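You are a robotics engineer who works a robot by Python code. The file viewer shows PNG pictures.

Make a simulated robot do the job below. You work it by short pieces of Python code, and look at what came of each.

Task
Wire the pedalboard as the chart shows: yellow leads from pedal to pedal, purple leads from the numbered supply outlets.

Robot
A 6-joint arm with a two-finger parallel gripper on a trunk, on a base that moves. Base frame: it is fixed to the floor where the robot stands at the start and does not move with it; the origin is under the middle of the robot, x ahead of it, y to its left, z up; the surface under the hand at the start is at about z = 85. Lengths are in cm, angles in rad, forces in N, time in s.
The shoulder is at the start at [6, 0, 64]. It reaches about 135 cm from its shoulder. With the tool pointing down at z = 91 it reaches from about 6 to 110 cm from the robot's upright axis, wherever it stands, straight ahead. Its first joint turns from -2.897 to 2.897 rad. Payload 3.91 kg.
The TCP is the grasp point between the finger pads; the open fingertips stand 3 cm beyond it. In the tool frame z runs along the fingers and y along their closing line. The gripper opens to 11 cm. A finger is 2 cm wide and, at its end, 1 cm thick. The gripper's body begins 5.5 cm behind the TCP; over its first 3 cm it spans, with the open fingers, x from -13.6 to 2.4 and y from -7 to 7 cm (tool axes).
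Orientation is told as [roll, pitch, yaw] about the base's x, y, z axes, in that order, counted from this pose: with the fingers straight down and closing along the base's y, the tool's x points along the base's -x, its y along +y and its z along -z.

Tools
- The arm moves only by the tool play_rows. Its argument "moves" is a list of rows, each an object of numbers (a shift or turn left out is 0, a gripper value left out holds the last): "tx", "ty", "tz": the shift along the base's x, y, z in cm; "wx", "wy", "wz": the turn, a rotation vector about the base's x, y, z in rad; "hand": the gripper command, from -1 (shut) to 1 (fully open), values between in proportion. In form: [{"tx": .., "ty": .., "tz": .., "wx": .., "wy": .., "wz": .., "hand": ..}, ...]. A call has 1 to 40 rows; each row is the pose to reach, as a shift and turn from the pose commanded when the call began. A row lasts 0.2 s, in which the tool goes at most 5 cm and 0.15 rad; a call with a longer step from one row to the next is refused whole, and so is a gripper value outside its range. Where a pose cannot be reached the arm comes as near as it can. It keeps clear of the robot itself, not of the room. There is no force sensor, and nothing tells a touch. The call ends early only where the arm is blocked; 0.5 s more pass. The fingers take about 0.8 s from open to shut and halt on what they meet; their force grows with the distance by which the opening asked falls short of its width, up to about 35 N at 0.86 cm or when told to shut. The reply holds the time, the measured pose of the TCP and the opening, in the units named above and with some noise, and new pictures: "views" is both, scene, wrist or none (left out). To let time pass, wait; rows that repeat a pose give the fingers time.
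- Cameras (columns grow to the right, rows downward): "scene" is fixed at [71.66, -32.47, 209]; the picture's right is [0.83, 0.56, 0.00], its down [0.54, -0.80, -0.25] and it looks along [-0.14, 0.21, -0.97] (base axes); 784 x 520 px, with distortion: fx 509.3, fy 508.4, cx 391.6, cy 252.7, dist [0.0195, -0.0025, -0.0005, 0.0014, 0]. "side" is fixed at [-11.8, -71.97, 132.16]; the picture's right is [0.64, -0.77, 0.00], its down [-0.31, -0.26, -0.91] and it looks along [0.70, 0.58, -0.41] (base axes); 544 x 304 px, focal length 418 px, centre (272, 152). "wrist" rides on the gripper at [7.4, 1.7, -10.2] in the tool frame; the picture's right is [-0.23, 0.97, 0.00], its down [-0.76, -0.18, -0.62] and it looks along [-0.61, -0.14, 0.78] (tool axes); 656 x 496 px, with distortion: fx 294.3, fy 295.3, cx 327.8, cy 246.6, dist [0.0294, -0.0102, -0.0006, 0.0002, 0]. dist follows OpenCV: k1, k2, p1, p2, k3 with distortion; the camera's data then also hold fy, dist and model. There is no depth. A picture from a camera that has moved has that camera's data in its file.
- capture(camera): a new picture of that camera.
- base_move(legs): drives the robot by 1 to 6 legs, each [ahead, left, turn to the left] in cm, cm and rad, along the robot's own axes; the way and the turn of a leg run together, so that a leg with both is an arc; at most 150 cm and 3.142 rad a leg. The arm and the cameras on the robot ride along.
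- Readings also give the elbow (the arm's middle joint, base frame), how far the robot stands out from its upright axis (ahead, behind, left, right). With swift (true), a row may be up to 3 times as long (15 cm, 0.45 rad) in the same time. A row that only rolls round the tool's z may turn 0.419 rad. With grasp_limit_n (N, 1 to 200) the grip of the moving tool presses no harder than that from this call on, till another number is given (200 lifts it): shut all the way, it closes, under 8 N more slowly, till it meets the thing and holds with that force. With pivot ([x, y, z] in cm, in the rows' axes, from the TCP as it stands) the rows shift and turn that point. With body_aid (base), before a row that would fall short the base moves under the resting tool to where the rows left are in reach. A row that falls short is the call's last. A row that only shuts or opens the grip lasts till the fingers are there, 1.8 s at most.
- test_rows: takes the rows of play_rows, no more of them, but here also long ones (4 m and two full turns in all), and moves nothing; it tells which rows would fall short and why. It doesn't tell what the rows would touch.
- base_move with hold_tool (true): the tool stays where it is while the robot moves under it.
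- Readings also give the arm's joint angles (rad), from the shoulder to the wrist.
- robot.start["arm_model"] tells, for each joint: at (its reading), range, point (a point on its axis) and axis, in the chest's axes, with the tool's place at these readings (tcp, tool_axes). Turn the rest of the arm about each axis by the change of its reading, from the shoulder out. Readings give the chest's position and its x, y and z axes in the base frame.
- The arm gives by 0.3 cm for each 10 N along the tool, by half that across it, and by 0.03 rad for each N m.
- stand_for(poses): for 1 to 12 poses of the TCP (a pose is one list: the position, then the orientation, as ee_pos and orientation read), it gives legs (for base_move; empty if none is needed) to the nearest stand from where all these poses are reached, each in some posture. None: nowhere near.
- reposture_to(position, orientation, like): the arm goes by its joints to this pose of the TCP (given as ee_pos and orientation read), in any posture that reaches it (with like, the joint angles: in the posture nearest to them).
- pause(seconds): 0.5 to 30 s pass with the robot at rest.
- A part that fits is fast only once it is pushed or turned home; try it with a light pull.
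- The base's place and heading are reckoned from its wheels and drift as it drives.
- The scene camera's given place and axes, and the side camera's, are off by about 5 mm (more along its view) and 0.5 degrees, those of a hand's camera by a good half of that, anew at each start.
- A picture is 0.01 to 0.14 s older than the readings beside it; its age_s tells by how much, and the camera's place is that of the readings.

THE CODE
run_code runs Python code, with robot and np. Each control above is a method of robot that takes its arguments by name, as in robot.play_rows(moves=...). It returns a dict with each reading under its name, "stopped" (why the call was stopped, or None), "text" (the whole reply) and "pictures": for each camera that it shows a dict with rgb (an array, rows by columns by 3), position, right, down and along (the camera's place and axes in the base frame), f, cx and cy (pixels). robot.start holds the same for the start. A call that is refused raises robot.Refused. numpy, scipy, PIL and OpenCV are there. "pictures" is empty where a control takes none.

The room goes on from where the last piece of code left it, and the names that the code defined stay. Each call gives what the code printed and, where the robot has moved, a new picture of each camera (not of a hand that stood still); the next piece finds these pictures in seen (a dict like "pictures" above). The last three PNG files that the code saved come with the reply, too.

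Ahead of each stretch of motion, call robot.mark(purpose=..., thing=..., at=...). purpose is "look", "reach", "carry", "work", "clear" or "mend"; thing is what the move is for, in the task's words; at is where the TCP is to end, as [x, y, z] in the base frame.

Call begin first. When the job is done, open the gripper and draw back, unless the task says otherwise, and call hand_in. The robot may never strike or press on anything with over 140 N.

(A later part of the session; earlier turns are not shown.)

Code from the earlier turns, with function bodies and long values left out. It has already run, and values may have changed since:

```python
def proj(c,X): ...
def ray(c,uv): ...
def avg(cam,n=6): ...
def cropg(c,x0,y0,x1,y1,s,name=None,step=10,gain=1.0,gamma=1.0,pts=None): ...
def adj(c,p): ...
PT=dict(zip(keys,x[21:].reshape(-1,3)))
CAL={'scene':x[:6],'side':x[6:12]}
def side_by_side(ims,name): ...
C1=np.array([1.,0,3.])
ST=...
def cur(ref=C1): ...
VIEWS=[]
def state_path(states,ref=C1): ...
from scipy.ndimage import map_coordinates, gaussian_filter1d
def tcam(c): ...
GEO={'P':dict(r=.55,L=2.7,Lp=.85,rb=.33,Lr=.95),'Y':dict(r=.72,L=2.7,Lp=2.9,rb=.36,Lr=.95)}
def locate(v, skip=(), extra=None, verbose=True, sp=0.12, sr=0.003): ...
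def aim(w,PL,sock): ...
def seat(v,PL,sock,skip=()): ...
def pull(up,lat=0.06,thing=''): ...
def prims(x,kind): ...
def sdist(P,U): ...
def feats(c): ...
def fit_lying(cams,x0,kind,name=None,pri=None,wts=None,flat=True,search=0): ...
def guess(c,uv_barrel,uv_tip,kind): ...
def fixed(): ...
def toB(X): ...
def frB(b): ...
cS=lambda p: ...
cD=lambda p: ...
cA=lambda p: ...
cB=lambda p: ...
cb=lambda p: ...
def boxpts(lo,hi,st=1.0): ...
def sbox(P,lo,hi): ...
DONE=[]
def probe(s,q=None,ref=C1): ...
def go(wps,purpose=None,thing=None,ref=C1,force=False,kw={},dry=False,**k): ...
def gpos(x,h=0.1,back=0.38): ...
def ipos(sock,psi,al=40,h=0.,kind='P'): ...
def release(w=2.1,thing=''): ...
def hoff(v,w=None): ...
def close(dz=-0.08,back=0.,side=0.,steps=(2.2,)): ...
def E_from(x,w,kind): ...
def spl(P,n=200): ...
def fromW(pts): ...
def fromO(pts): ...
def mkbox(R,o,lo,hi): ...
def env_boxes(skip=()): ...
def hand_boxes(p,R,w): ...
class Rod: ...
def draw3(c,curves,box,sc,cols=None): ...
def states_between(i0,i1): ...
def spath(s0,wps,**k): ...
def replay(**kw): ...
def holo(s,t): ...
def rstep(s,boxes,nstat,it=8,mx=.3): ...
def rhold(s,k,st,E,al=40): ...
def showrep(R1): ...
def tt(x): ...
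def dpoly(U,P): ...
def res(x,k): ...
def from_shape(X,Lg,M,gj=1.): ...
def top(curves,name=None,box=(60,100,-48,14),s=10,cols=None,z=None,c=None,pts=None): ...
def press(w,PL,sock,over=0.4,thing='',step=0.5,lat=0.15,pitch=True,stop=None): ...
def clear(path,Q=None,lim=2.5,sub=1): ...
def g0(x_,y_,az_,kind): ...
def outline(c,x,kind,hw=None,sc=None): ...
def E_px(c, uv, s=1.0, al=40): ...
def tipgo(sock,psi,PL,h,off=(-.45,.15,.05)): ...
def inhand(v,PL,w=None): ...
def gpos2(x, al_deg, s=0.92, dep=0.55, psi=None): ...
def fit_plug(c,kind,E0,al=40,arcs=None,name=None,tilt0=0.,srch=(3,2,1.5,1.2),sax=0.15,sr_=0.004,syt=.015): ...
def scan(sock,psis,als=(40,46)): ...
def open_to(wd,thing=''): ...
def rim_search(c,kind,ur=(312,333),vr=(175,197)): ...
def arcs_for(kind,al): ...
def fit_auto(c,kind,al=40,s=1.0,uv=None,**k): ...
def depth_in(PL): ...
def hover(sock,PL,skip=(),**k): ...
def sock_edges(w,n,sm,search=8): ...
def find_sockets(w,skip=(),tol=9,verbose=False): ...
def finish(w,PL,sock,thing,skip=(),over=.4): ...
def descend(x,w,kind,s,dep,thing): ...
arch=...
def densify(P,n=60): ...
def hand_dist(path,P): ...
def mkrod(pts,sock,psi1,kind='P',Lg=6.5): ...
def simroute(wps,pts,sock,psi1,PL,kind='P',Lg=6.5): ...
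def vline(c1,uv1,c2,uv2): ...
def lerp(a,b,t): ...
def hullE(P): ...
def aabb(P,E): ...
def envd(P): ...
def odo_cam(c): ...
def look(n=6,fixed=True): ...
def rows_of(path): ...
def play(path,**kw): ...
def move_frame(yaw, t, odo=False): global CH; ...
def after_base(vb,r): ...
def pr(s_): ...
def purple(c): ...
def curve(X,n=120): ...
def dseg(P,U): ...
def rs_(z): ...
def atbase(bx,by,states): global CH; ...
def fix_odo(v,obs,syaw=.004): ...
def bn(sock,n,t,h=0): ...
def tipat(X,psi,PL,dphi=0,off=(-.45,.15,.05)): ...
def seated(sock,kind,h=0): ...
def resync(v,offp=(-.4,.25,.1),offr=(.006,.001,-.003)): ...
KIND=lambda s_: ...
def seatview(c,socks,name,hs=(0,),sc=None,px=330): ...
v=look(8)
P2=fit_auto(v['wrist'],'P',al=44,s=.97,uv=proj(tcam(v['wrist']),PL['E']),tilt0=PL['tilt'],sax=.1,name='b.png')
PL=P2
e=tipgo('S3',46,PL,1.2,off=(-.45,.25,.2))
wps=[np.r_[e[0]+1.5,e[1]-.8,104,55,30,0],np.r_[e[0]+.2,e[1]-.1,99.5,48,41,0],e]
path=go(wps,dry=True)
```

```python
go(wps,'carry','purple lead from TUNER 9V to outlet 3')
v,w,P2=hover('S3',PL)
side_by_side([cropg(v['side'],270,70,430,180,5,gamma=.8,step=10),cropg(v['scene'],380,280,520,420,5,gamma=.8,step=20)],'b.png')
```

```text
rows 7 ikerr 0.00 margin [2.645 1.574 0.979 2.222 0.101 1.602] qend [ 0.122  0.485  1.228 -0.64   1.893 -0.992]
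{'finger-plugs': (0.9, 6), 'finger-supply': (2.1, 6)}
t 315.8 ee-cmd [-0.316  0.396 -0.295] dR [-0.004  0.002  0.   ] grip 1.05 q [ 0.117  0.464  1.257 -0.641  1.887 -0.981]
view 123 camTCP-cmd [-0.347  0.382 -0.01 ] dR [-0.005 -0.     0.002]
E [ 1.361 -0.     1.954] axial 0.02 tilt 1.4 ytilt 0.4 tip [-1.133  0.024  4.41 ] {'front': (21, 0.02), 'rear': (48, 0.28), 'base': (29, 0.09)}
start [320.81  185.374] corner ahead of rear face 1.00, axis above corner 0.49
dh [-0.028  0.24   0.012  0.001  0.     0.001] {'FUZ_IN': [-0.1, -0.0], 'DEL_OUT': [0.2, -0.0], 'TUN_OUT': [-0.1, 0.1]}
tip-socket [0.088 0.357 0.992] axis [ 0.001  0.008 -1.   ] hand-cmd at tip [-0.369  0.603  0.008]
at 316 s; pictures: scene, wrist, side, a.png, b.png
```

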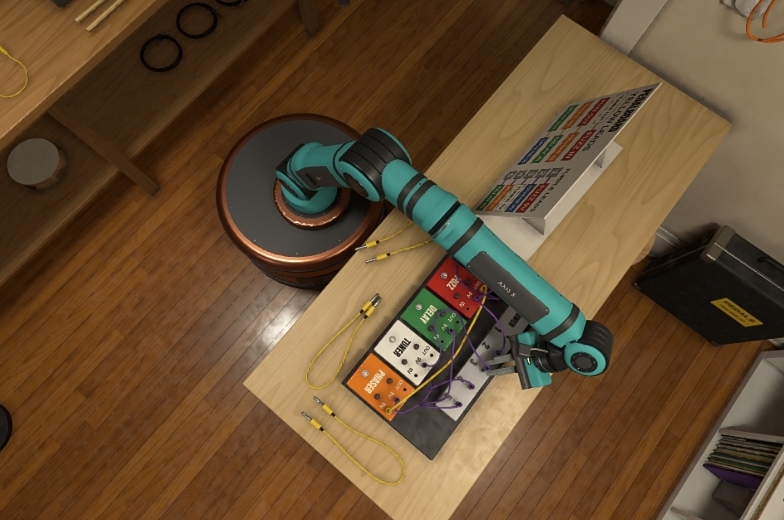

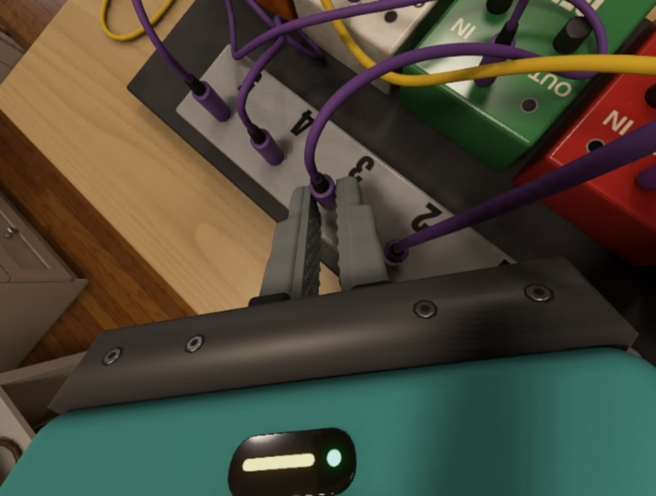

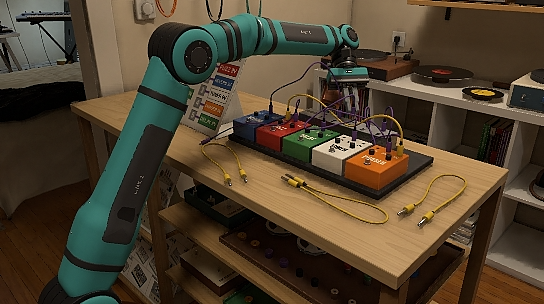

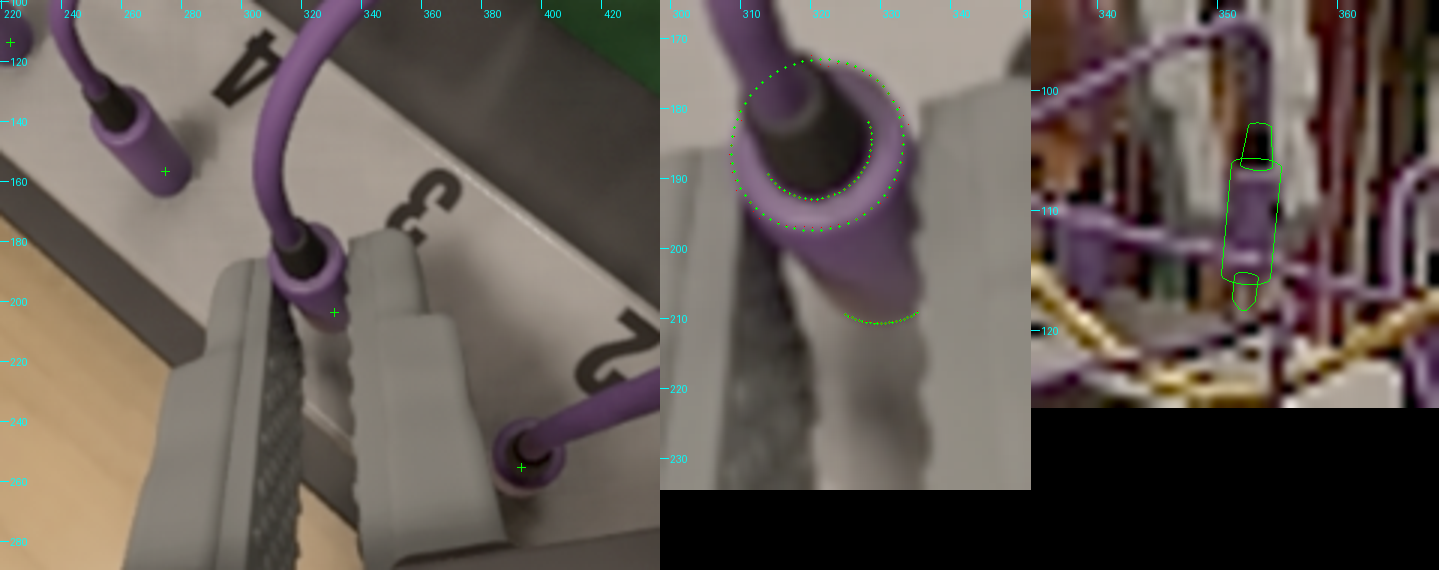

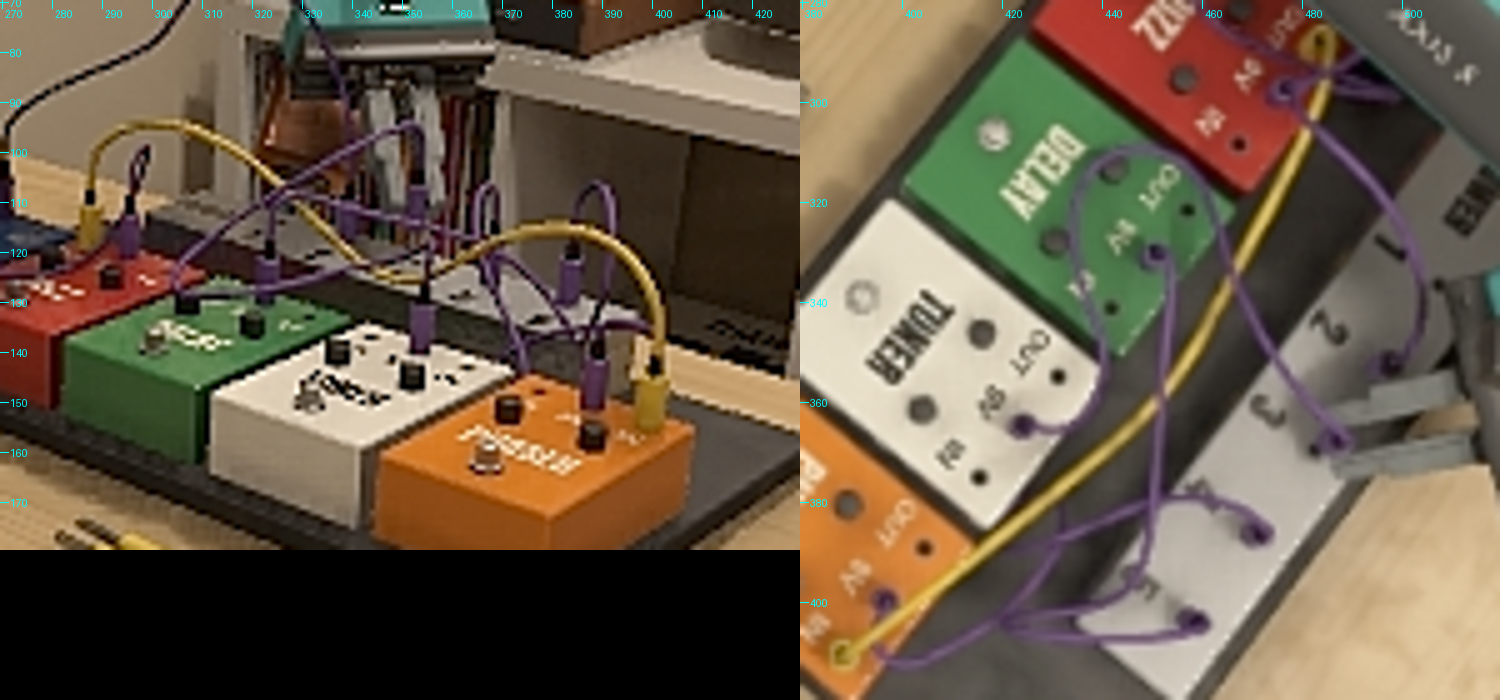

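```python
PL=P2
seatview(w,['S4','S5','S2','DEL_9V'],'b.png',px=380)
press(w,PL,'S3',stop=.4,thing='purple plug over outlet 3')
v,w,P2=hover('S3',PL)
seatview(w,['S4','S5','S2','DEL_9V'],'c.png',px=380)
```

```text
dphi 0.4 {'finger-supply': (1.5, 0), 'finger-plugs': (0.9, 0)}
t 316.4 ee-cmd [-0.366  0.345 -0.168] dR [ 0.002 -0.005  0.   ] grip 1.05 q [ 0.122  0.464  1.265 -0.641  1.876 -0.979]
view 124 camTCP-cmd [-0.341  0.3   -0.017] dR [ 0.002 -0.004  0.003]
E [ 1.359 -0.001  1.957] axial 0.00 tilt 2.5 ytilt 0.0 tip [-1.18  -0.     4.366] {'front': (19, 0.08), 'rear': (51, 0.29), 'base': (29, 0.1)}
start [320.768 184.997] corner ahead of rear face 1.00, axis above corner 0.51
dh [0.002 0.242 0.03  0.    0.    0.   ] {'FUZ_IN': [-0.1, -0.0], 'DEL_OUT': [0.2, 0.0], 'TUN_OUT': [-0.1, 0.0]}
tip-socket [ 0.114 -0.031  0.393] axis [ 0.018  0.017 -1.   ] hand-cmd at tip [-0.317  0.543  0.003]
at 316 s; pictures: scene, wrist, side, b.png, a.png, c.png
```

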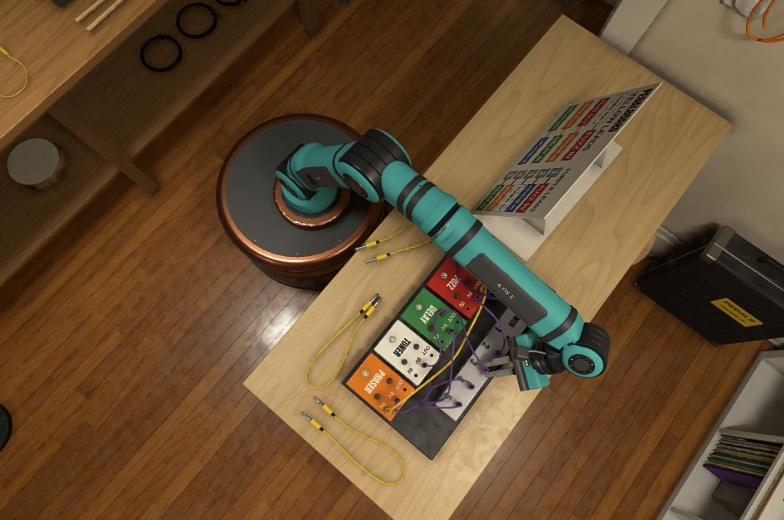

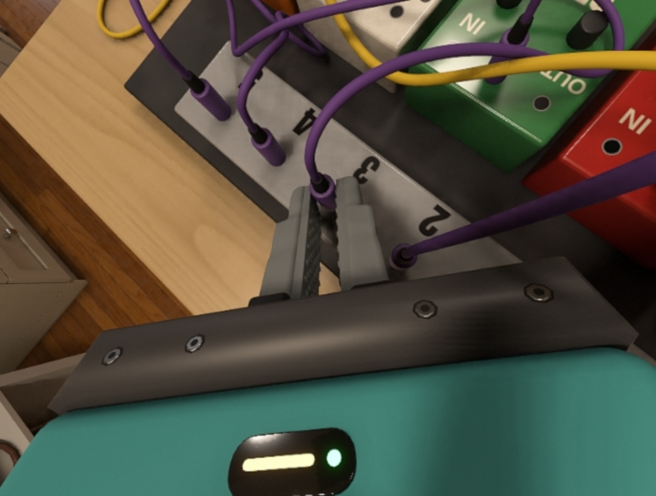

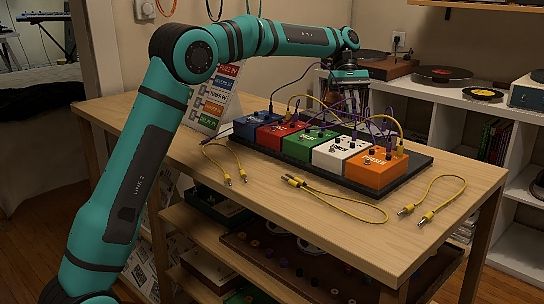

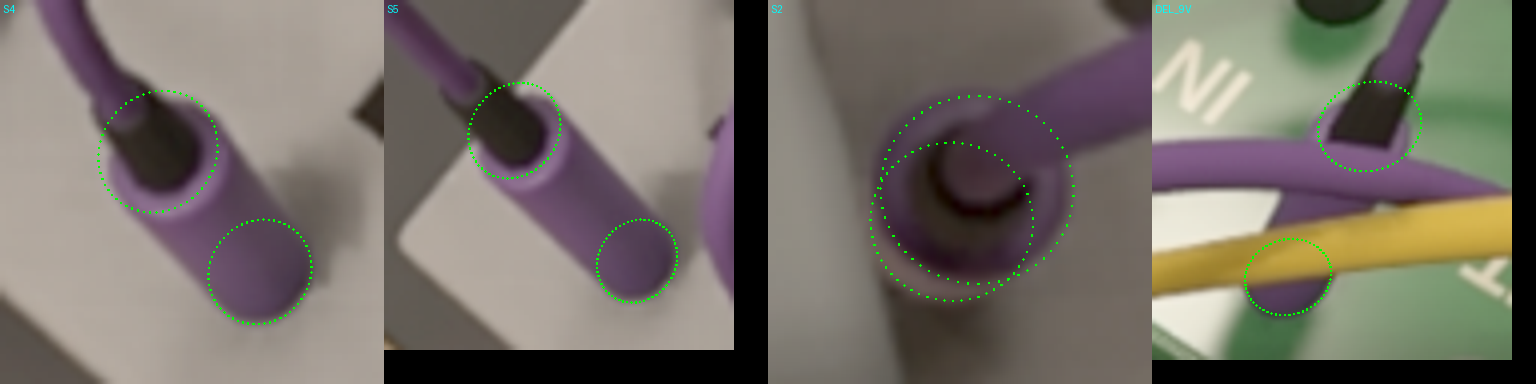

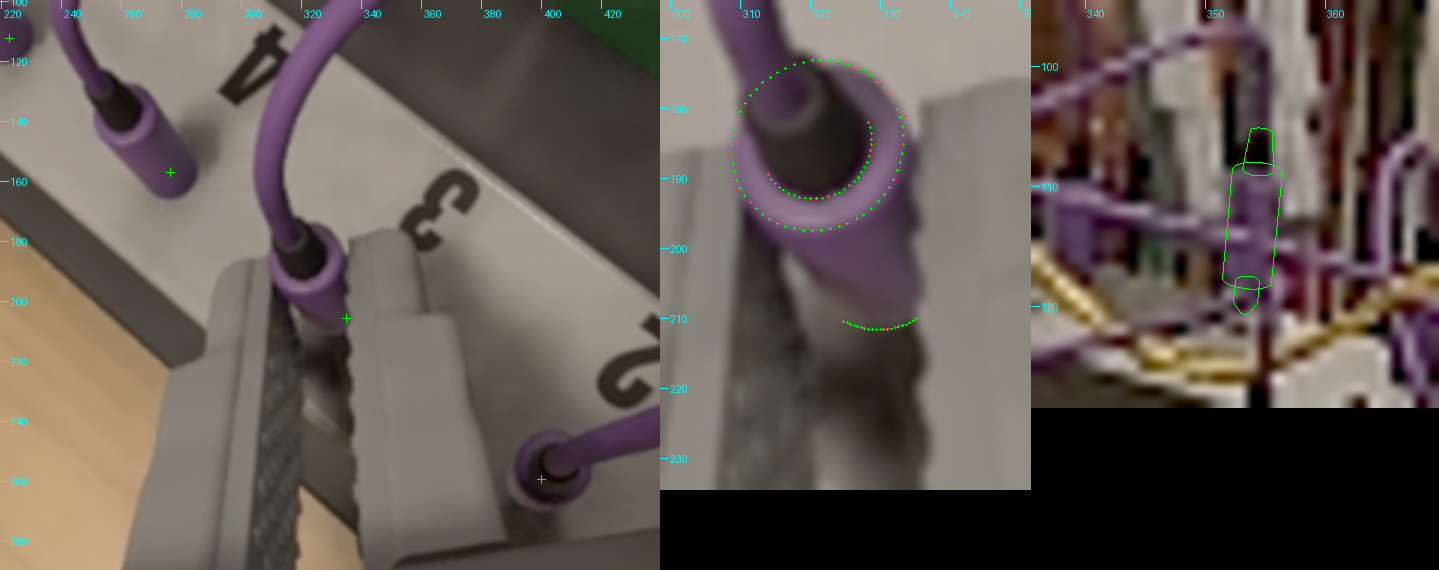

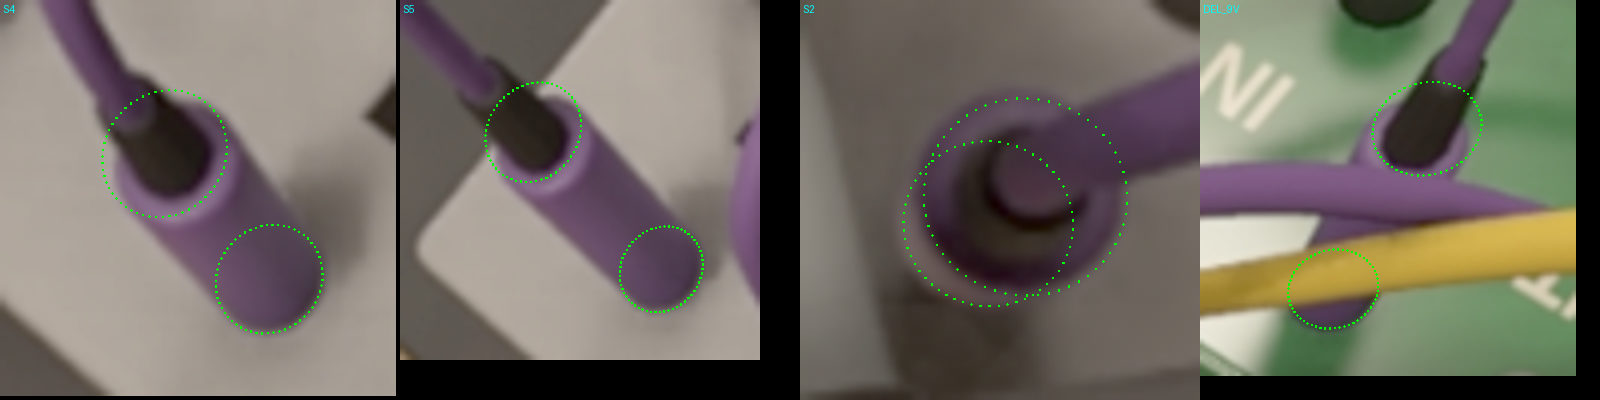

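```python
def blend(A,B):
    C=dict(A); C['E']=(A['E']+B['E'])/2; a=A['a']+B['a']; C['a']=a/np.linalg.norm(a); C['tip']=(A['tip']+B['tip'])/2; C['tilt']=(A['tilt']+A['al']+B['tilt']+B['al'])/2-A['al']; return C
def finish(w,PL,sock,thing,skip=(),over=.5,pl=.24):
    p,R=w['hand']; neutral=(p+R@PL['tip']-(ST['p']+ST['R']@PL['tip']))[2]
    press(w,PL,sock,thing=thing,step=.6 if PL['kind']=='Y' else .42,over=over)
    v=look(8); d=seat(v,PL,sock,DONE+list(skip)); p,R=v['w']['hand']; F=PL['E']+PL['a']*2.7
    give=(p+R@F-(ST['p']+ST['R']@F))[2]-neutral; print('give %.2f'%give)
    P2=fit_auto(v['wrist'],PL['kind'],al=PL['al'],s=depth_in(PL)[0],uv=proj(tcam(v['wrist']),PL['E']),tilt0=PL['tilt'],sax=.1)
    side_by_side([cropg(v['wrist'],220,100,440,290,3,gamma=.7,step=20),P2['im']],'b.png')
    if d[2]<.22 and np.hypot(*d[:2])<.17 and give>.2:
        pull(give+pl,lat=.1,thing=thing+', light pull'); v=look(8,False); d2=seat(v,PL,sock,DONE+list(skip))
        p,R=v['w']['hand']; print('pull %.2f, rise %.2f'%(neutral-(p+R@F-(ST['p']+ST['R']@F))[2],d2[2]-d[2]))
    return v
def letgo(sock,wd,thing,others=(),skip=()):
    c=cur(); c[2]-=.24; c[5]=wd; path=state_path([c]); robot.mark(purpose='clear',thing=thing,at=[float(t) for t in path[-1][0]]); play(path)
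    v=look(10); w,f=locate(v,skip=DONE+[sock]+list(skip),sp=.2); seatview(w,[sock]+list(others),'a.png',px=380); return v,w
PL=blend(P2,PL); aim(w,PL,'S3')
v=finish(w,PL,'S3','purple lead into outlet 3')
```

```text
tip-socket [ 0.083 -0.046  0.394] axis [ 0.009  0.013 -1.   ] hand-cmd at tip [-0.317  0.543  0.003]
dphi 0.9 {'finger-supply': (-0.2, 1), 'finger-plugs': (0.7, 0)}
t 317.9 ee-cmd [-0.264  0.35   0.423] dR [-0.005  0.001  0.002] grip 1.05 q [ 0.117  0.471  1.285 -0.653  1.869 -0.967]
view 125 camTCP-cmd [-0.204  0.428  0.504] dR [-0.005 -0.002  0.004]
n 1 front face - socket [-0.001 -0.021  0.081] axis [-0.004 -0.005 -1.   ] hand-cmd [-0.27   0.576  0.585]
give 0.58
E [1.352 0.006 1.973] axial 0.02 tilt 2.6 ytilt -0.4 tip [-1.192 -0.015  4.377] {'front': (20, 0.11), 'rear': (51, 0.3), 'base': (29, 0.11)}
start [320.761 185.   ] corner ahead of rear face 0.98, axis above corner 0.50
t 318.7 ee-cmd [-0.463  0.188 -0.259] dR [ 0.011 -0.005 -0.002] grip 1.05 q [ 0.12   0.466  1.283 -0.641  1.868 -0.97 ]
view 126 camTCP-cmd [-0.294  0.243 -0.118] dR [ 0.01  -0.007  0.001]
n 2 front face - socket [-0.052 -0.029  0.139] axis [ 0.002  0.01  -1.   ] hand-cmd [-0.391  0.496 -0.179]
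pull 0.18, rise 0.06
at 319 s; pictures: scene, wrist, side, b.png
```

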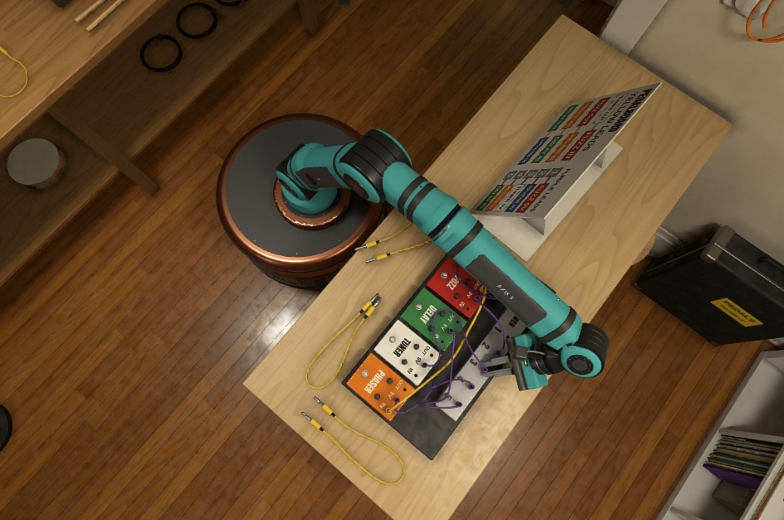

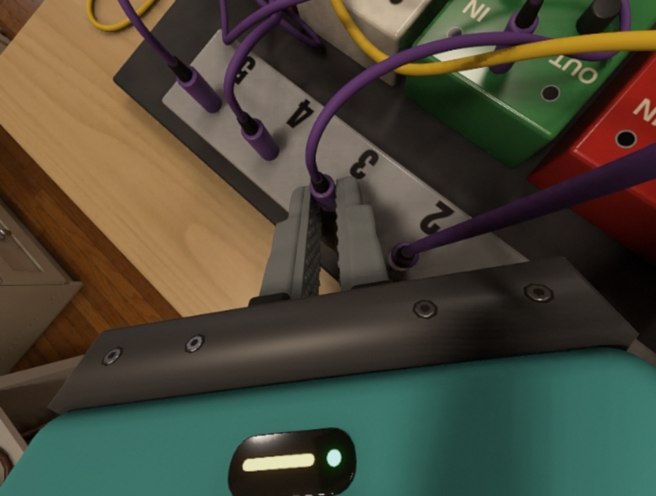

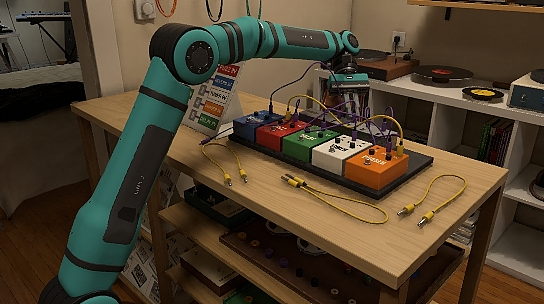

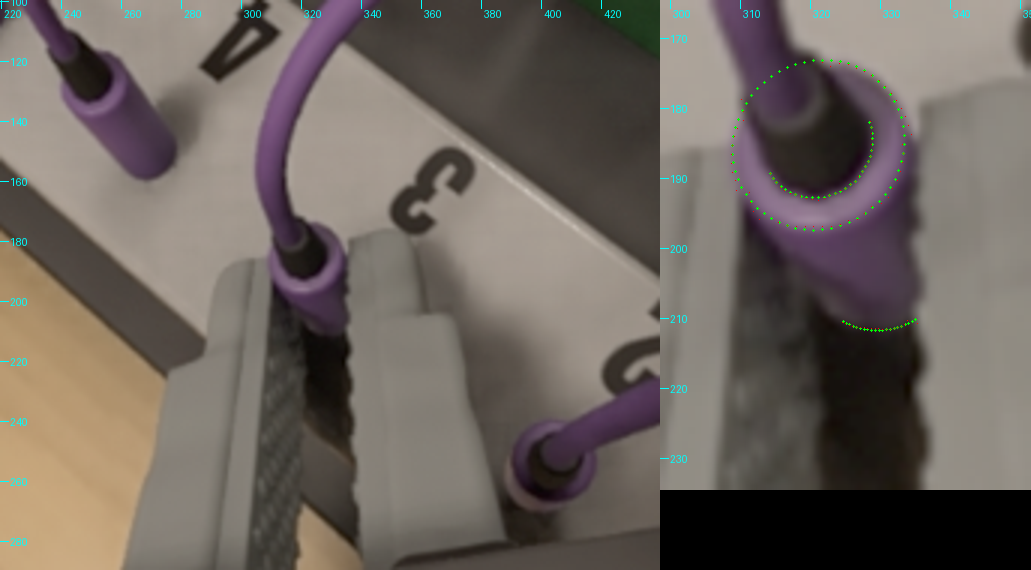

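```python
v,w=letgo('S3',1.65,'purple plug in outlet 3',others=['S4','S5'])
v=look(16)
cropg(v['side'],280,70,400,150,11,'b.png',gamma=.75,step=5)
cropg(v['scene'],405,295,505,385,12,'c.png',gamma=.8,step=5)
```

```text
t 319.4 ee-cmd [-0.533  0.188  0.081] dR [-0.001 -0.003 -0.   ] grip 1.65 q [ 0.119  0.468  1.283 -0.651  1.869 -0.967]
view 127 camTCP-cmd [-0.346  0.154  0.174] dR [-0.002 -0.005  0.002]
dh [-0.101  0.278 -0.004  0.     0.    -0.   ] {'FUZ_IN': [-0.0, -0.0], 'DEL_OUT': [0.0, 0.0]}
view 128 camTCP-cmd [-0.346  0.154  0.174] dR [-0.002 -0.005  0.002]
at 319 s; pictures: scene, wrist, side, a.png, b.png, c.png
```

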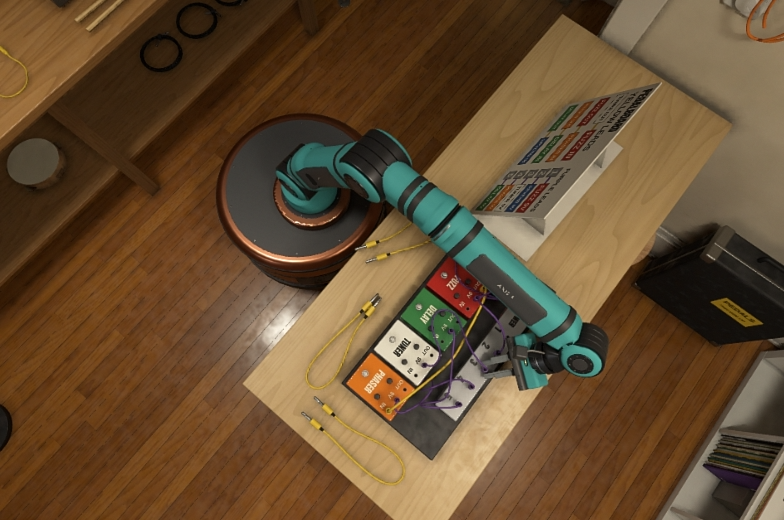

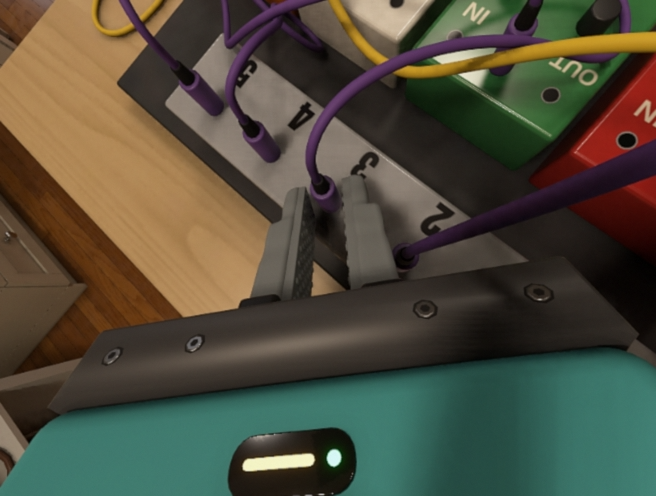

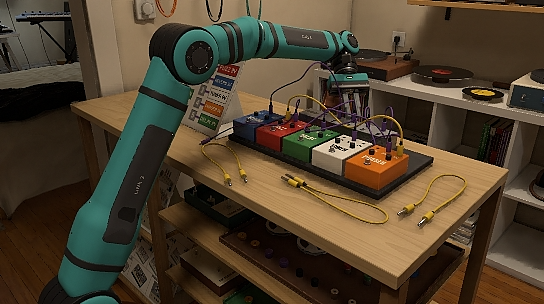

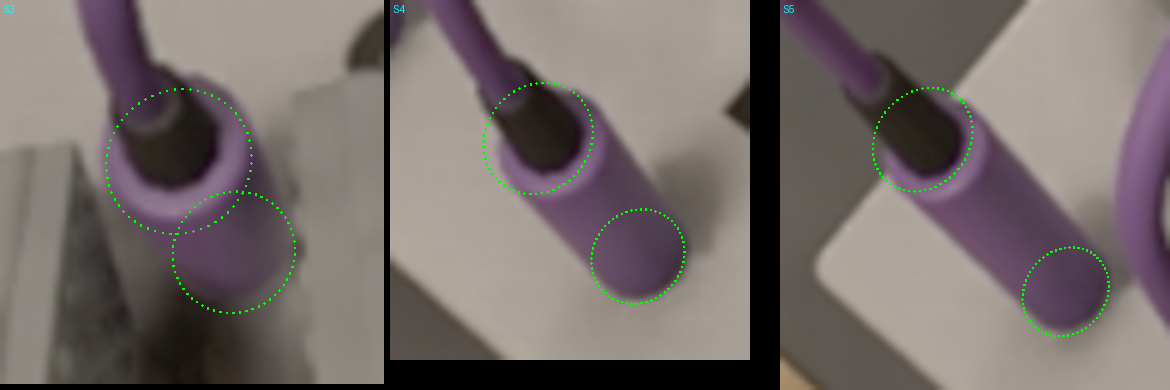

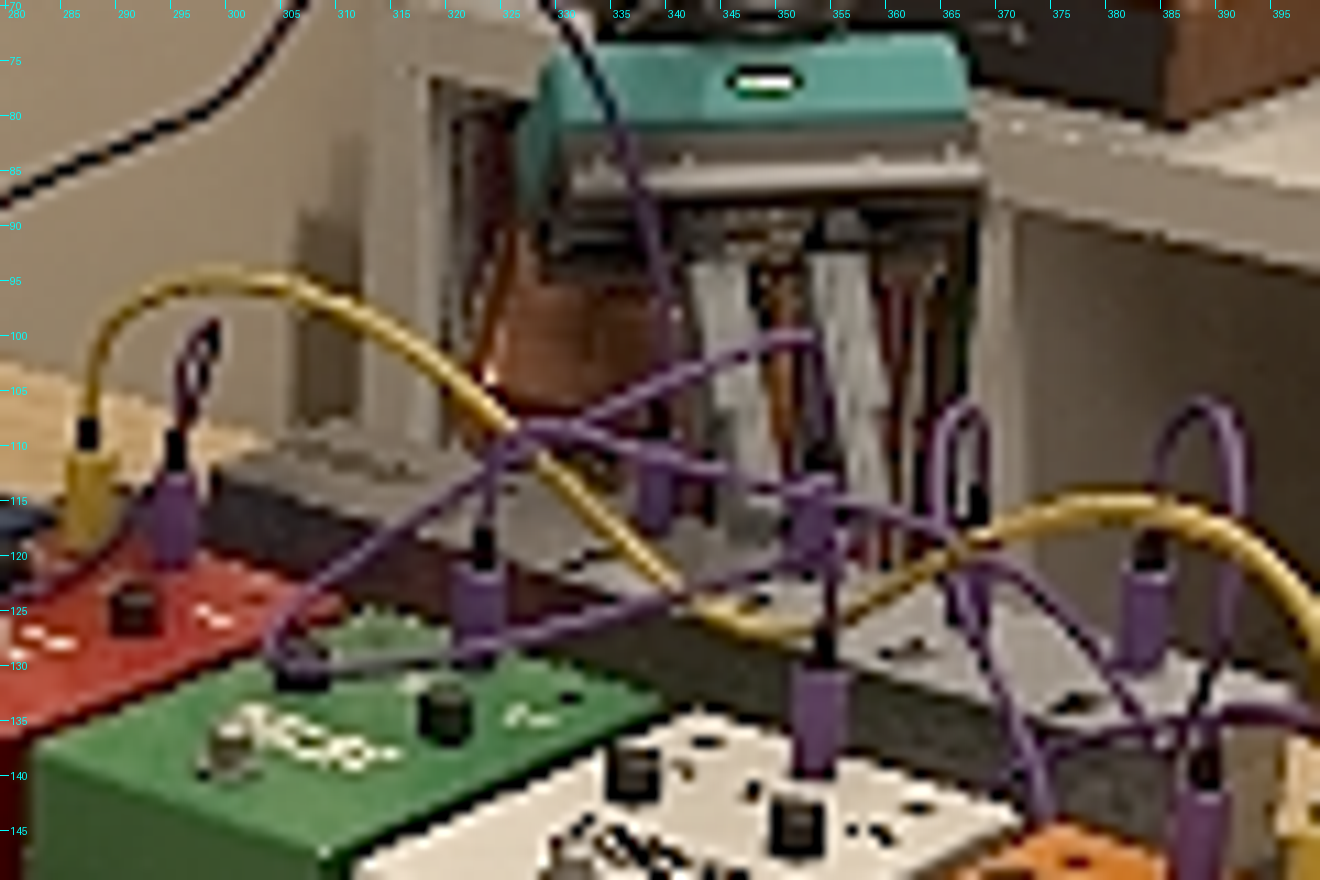

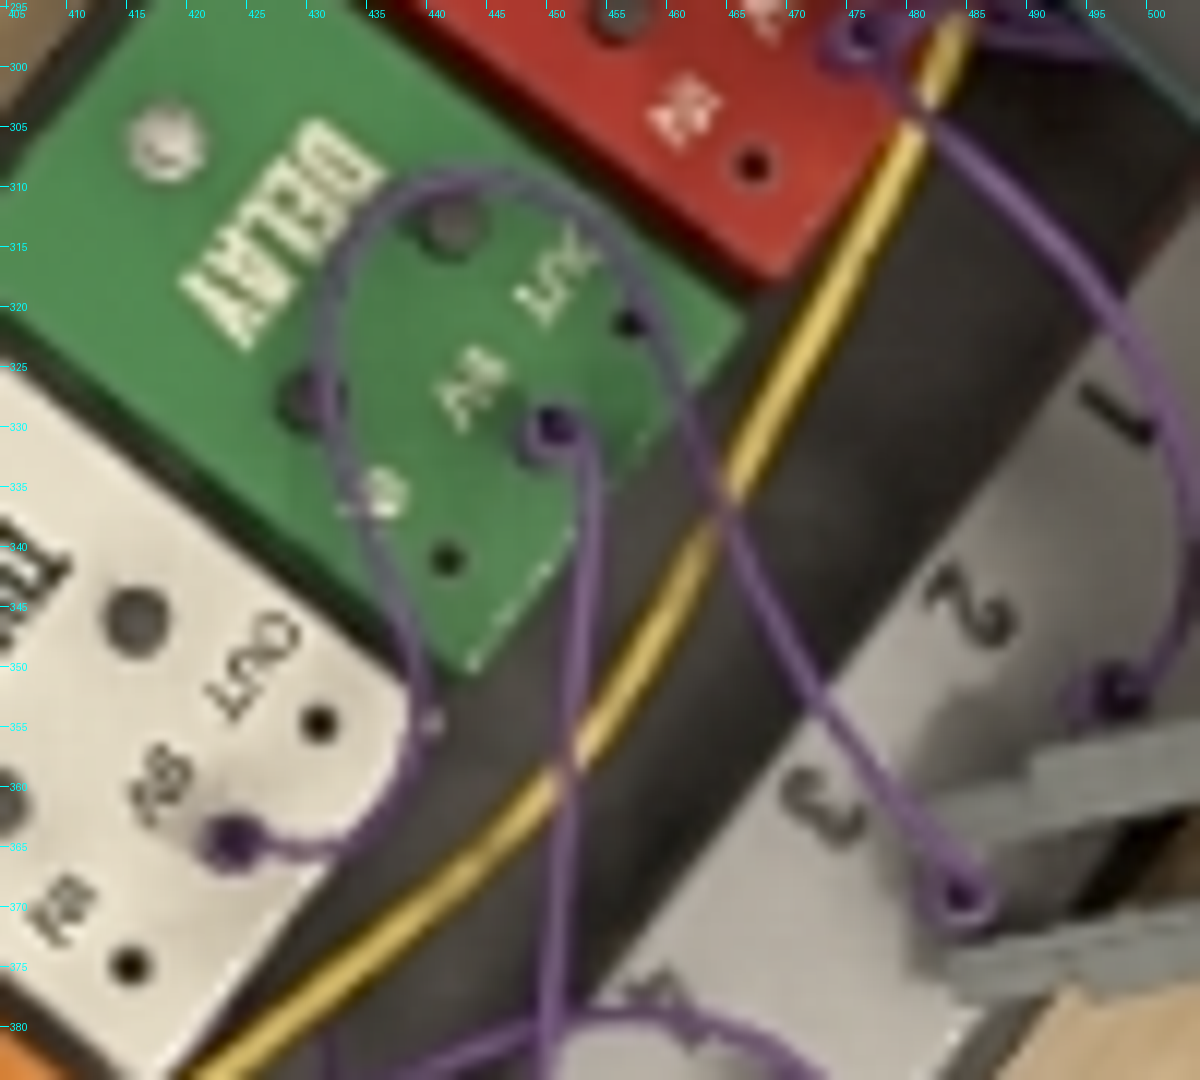

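```python
for i in (125,126,128):
    vv=VIEWS[i]; ww,f=locate(vv,skip=DONE+['S3'],sp=.2,verbose=False)
    Pq=fit_auto(vv['wrist'],'P',al=44,s=1.0,uv=proj(tcam(vv['wrist']),PL['E']) if i<127 else proj(ww,PT['S3']+[0,0,2.7])+[.3,-2],tilt0=2,sax=1.,srch=(2,1.2,1.))
    p,R=ww['hand']; print(i,'rear',p+R@Pq['E']-PT['S3'],'axis',R@Pq['a'],'hand',p+R@C1-PT['S3'])
seatview(v['side'],['S3','S2','S5','TUN_9V'],'a.png',px=380)
Pq['im'].save('b.png')
```

```text
E [1.328 0.    2.022] axial 0.07 tilt 2.7 ytilt -0.4 tip [-1.22  -0.021  4.422] {'front': (20, 0.11), 'rear': (48, 0.27), 'base': (29, 0.1)}
start [320.761 185.   ] corner ahead of rear face 0.93, axis above corner 0.49
125 rear [-0.008 -0.023  2.712] axis [ 0.012 -0.002 -1.   ] hand [-0.338 -0.373  1.8  ]
E [1.33  0.001 2.017] axial 0.06 tilt 2.7 ytilt -0.3 tip [-1.217 -0.016  4.418] {'front': (20, 0.1), 'rear': (49, 0.28), 'base': (29, 0.1)}
start [320.761 185.   ] corner ahead of rear face 0.94, axis above corner 0.49
126 rear [-0.065 -0.074  2.789] axis [ 0.017  0.013 -1.   ] hand [-0.391 -0.412  1.864]
E [1.271 0.006 1.987] axial 0.08 tilt 2.4 ytilt -0.7 tip [-1.264 -0.039  4.4  ] {'front': (18, 0.2), 'rear': (53, 0.11), 'base': (29, 0.09)}
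start [322.494 187.358] corner ahead of rear face 0.92, axis above corner 0.55
128 rear [-0.067 -0.06   2.852] axis [ 0.017 -0.007 -1.   ] hand [-0.435 -0.457  1.954]
at 319 s; pictures: a.png, b.png
```

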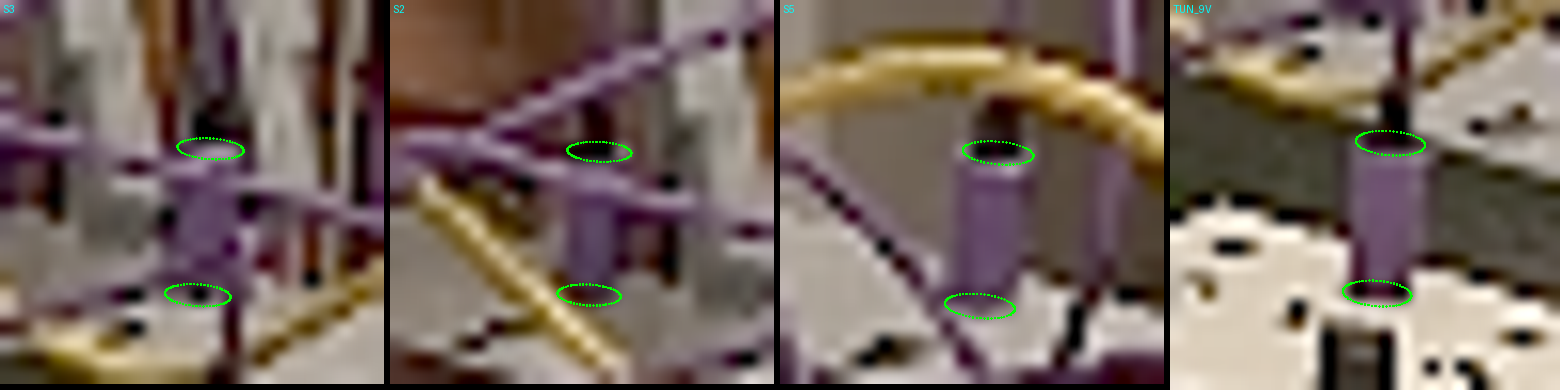

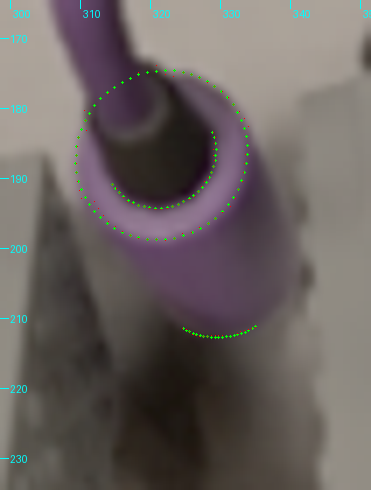

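```python
cs=avg('side',24); cs.pop('all'); cs=adj(cs,CAL['side'])
ims=[cropg(VIEWS[i]['side'],342,102,364,130,18,gamma=.8,step=2) for i in (122,124,125)]+[cropg(cs,342,102,364,130,18,gamma=.8,step=2)]
side_by_side(ims,'a.png')
for s_ in ('S2','S3','S4','S5'): print(s_,proj(cs,PT[s_]+np.array([[0,0,0],[0,0,2.5],[0,0,2.7],[0,0,3.8]])).round(1).tolist())
ims=[cropg(VIEWS[122]['side'],328,97,350,125,18,gamma=.8,step=2),cropg(cs,328,97,350,125,18,gamma=.8,step=2),cropg(cs,373,110,395,138,18,gamma=.8,step=2),cropg(cs,357,105,379,133,18,gamma=.8,step=2)]
side_by_side(ims,'b.png')
print(GEO)
```

```text
S2 [[338.9, 117.9], [339.5, 109.7], [339.6, 109.0], [339.9, 105.3]]
S3 [[352.9, 121.9], [353.6, 113.5], [353.7, 112.8], [354.0, 109.0]]
S4 [[367.5, 126.2], [368.4, 117.5], [368.5, 116.8], [368.9, 113.0]]
S5 [[383.0, 130.6], [384.0, 121.8], [384.1, 121.1], [384.6, 117.1]]
{'P': {'r': 0.565, 'L': 2.7, 'Lp': 0.8, 'rb': 0.355, 'Lr': 0.95}, 'Y': {'r': 0.665, 'L': 2.7, 'Lp': 2.95, 'rb': 0.355, 'Lr': 0.95}}
at 319 s; pictures: a.png, b.png
```

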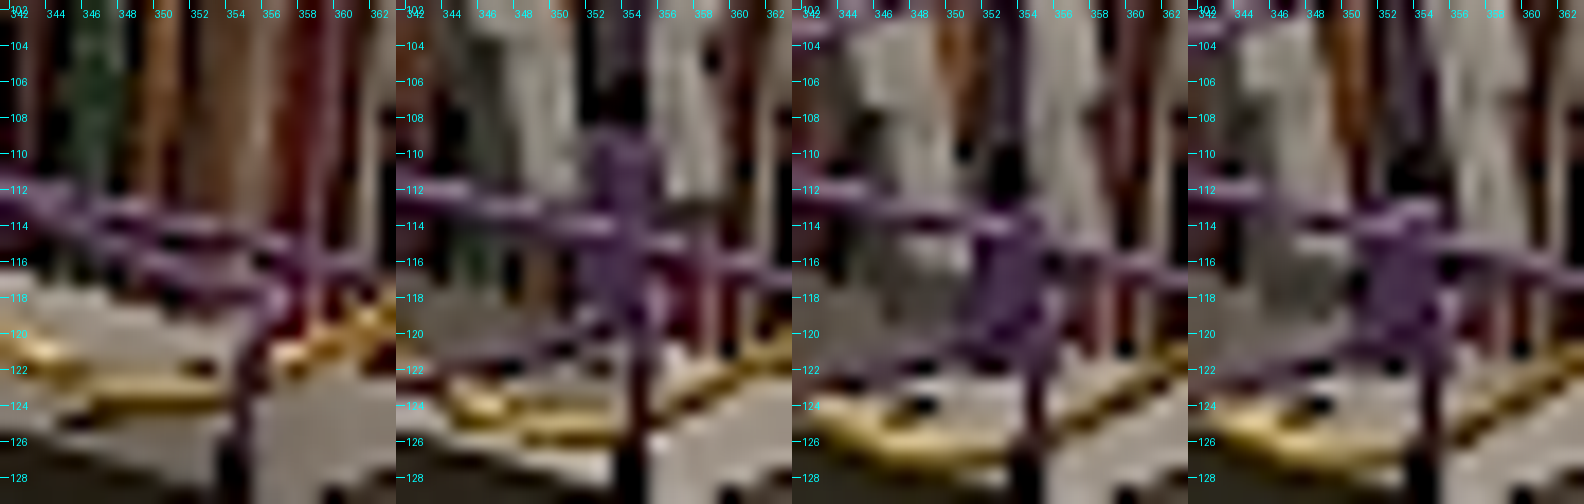

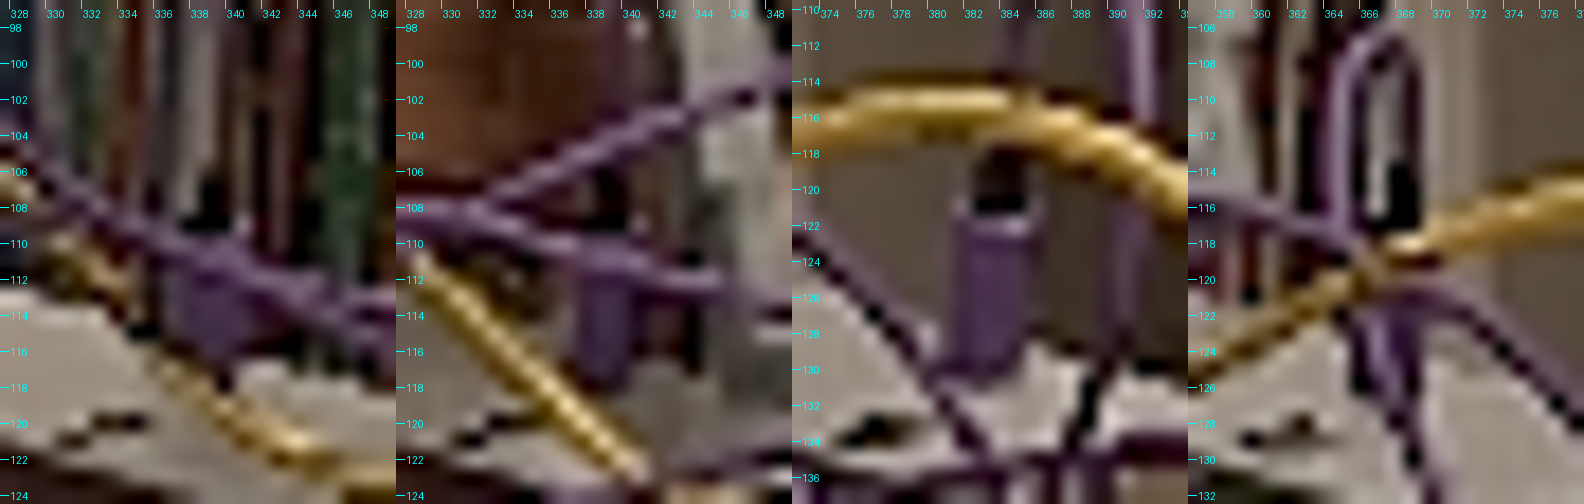

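```python
DONE.append('S3')
def tri_curve(cA_,UA,cB_,UB,n=200,zr=(85,115)):
    # monotone matching of two polylines seen by two cameras
    A=densify(UA,n); B=densify(UB,n); ra=ray(cA_,A); rb=ray(cB_,B); ra/=np.linalg.norm(ra,axis=1,keepdims=True); rb/=np.linalg.norm(rb,axis=1,keepdims=True)
    b=cB_['position']-cA_['position']; N=np.cross(ra[:,None],rb[None]); n2=(N**2).sum(2); d=np.abs(N@b)/np.sqrt(n2)
    ta=(np.cross(b,rb)[None]*N).sum(2)/n2; X=cA_['position']+ra[:,None]*ta[...,None]
    C=d**2+.003; D=np.full((n+1,n+1),1e9); D[0,0]=0
    for i in range(n):
        for j in range(n): D[i+1,j+1]=C[i,j]+min(D[i,j],D[i,j+1]+.004,D[i+1,j]+.004)
    i=j=n; out=[]
    while i>0 and j>0:
        out.append(X[i-1,j-1]); k=np.argmin([D[i-1,j-1],D[i-1,j]+.004,D[i,j-1]+.004]); i-=k!=2; j-=k!=1
    X=gaussian_filter1d(np.array(out[::-1]),4,axis=0,mode='nearest'); return densify(X[::3],40)
UA=np.array([(235,843),(300,853),(360,835),(405,775),(420,700),(405,620),(370,545),(340,450),(327,360),(338,280),(375,220),(440,185),(510,180),(575,205),(630,270),(675,380),(722,500),(790,660),(870,780),(940,865),(960,895)])/12-.5+[405,295]
UB=np.array([(828,620),(832,560),(825,545),(800,560),(750,578),(680,600),(600,620),(520,640),(440,655),(370,668),(310,668),(275,655),(275,630),(320,585),(400,525),(480,475),(560,432),(640,392),(720,360),(790,335),(812,345),(820,400),(822,440)])/11-.5+[280,70]
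L5=tri_curve(v['scene'],UA,v['side'],UB); print(np.linalg.norm(np.diff(L5,axis=0),axis=1).sum()); print(np.c_[np.arange(40),L5].round(1))
draw3(w,[L5],(0,0,656,300),2).save('a.png')
```

```text
36.675802528259766
[[  0.   76.1 -25.6  95.5]
 [  1.   76.8 -25.1  95.9]
 [  2.   77.4 -24.4  96.2]
 [  3.   77.7 -23.6  95.9]
 [  4.   77.7 -22.8  95.4]
 [  5.   77.4 -22.   95. ]
 [  6.   77.  -21.2  94.6]
 [  7.   76.4 -20.6  94.4]
 [  8.   75.6 -20.   94.2]
 [  9.   74.9 -19.5  94. ]
 [ 10.   74.1 -18.9  93.9]
 [ 11.   73.5 -18.3  93.8]
 [ 12.   72.8 -17.6  93.6]
 [ 13.   72.3 -16.9  93.3]
 [ 14.   71.9 -16.   93.1]
 [ 15.   71.7 -15.1  92.9]
 [ 16.   71.8 -14.2  92.7]
 [ 17.   72.1 -13.3  92.7]
 [ 18.   72.7 -12.6  92.9]
 [ 19.   73.5 -12.1  92.8]
 [ 20.   74.4 -11.9  92.9]
 [ 21.   75.3 -12.   93.2]
 [ 22.   76.  -12.3  93.6]
 [ 23.   76.7 -12.8  94.2]
 [ 24.   77.2 -13.3  94.7]
 [ 25.   77.8 -13.8  95.2]
 [ 26.   78.4 -14.4  95.7]
 [ 27.   79.1 -14.9  96.1]
 [ 28.   79.7 -15.5  96.5]
 [ 29.   80.4 -16.   97. ]
 [ 30.   81.  -16.6  97.4]
 [ 31.   81.7 -17.1  97.7]
 [ 32.   82.5 -17.6  98. ]
 [ 33.   83.3 -18.   98.2]
 [ 34.   84.1 -18.4  98.4]
 [ 35.   85.  -18.7  98.5]
 [ 36.   85.9 -18.9  98.2]
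 [ 37.   86.5 -19.   97.5]
 [ 38.   86.9 -19.   96.6]
 [ 39.   87.2 -18.9  95.7]]
at 319 s; pictures: a.png
```

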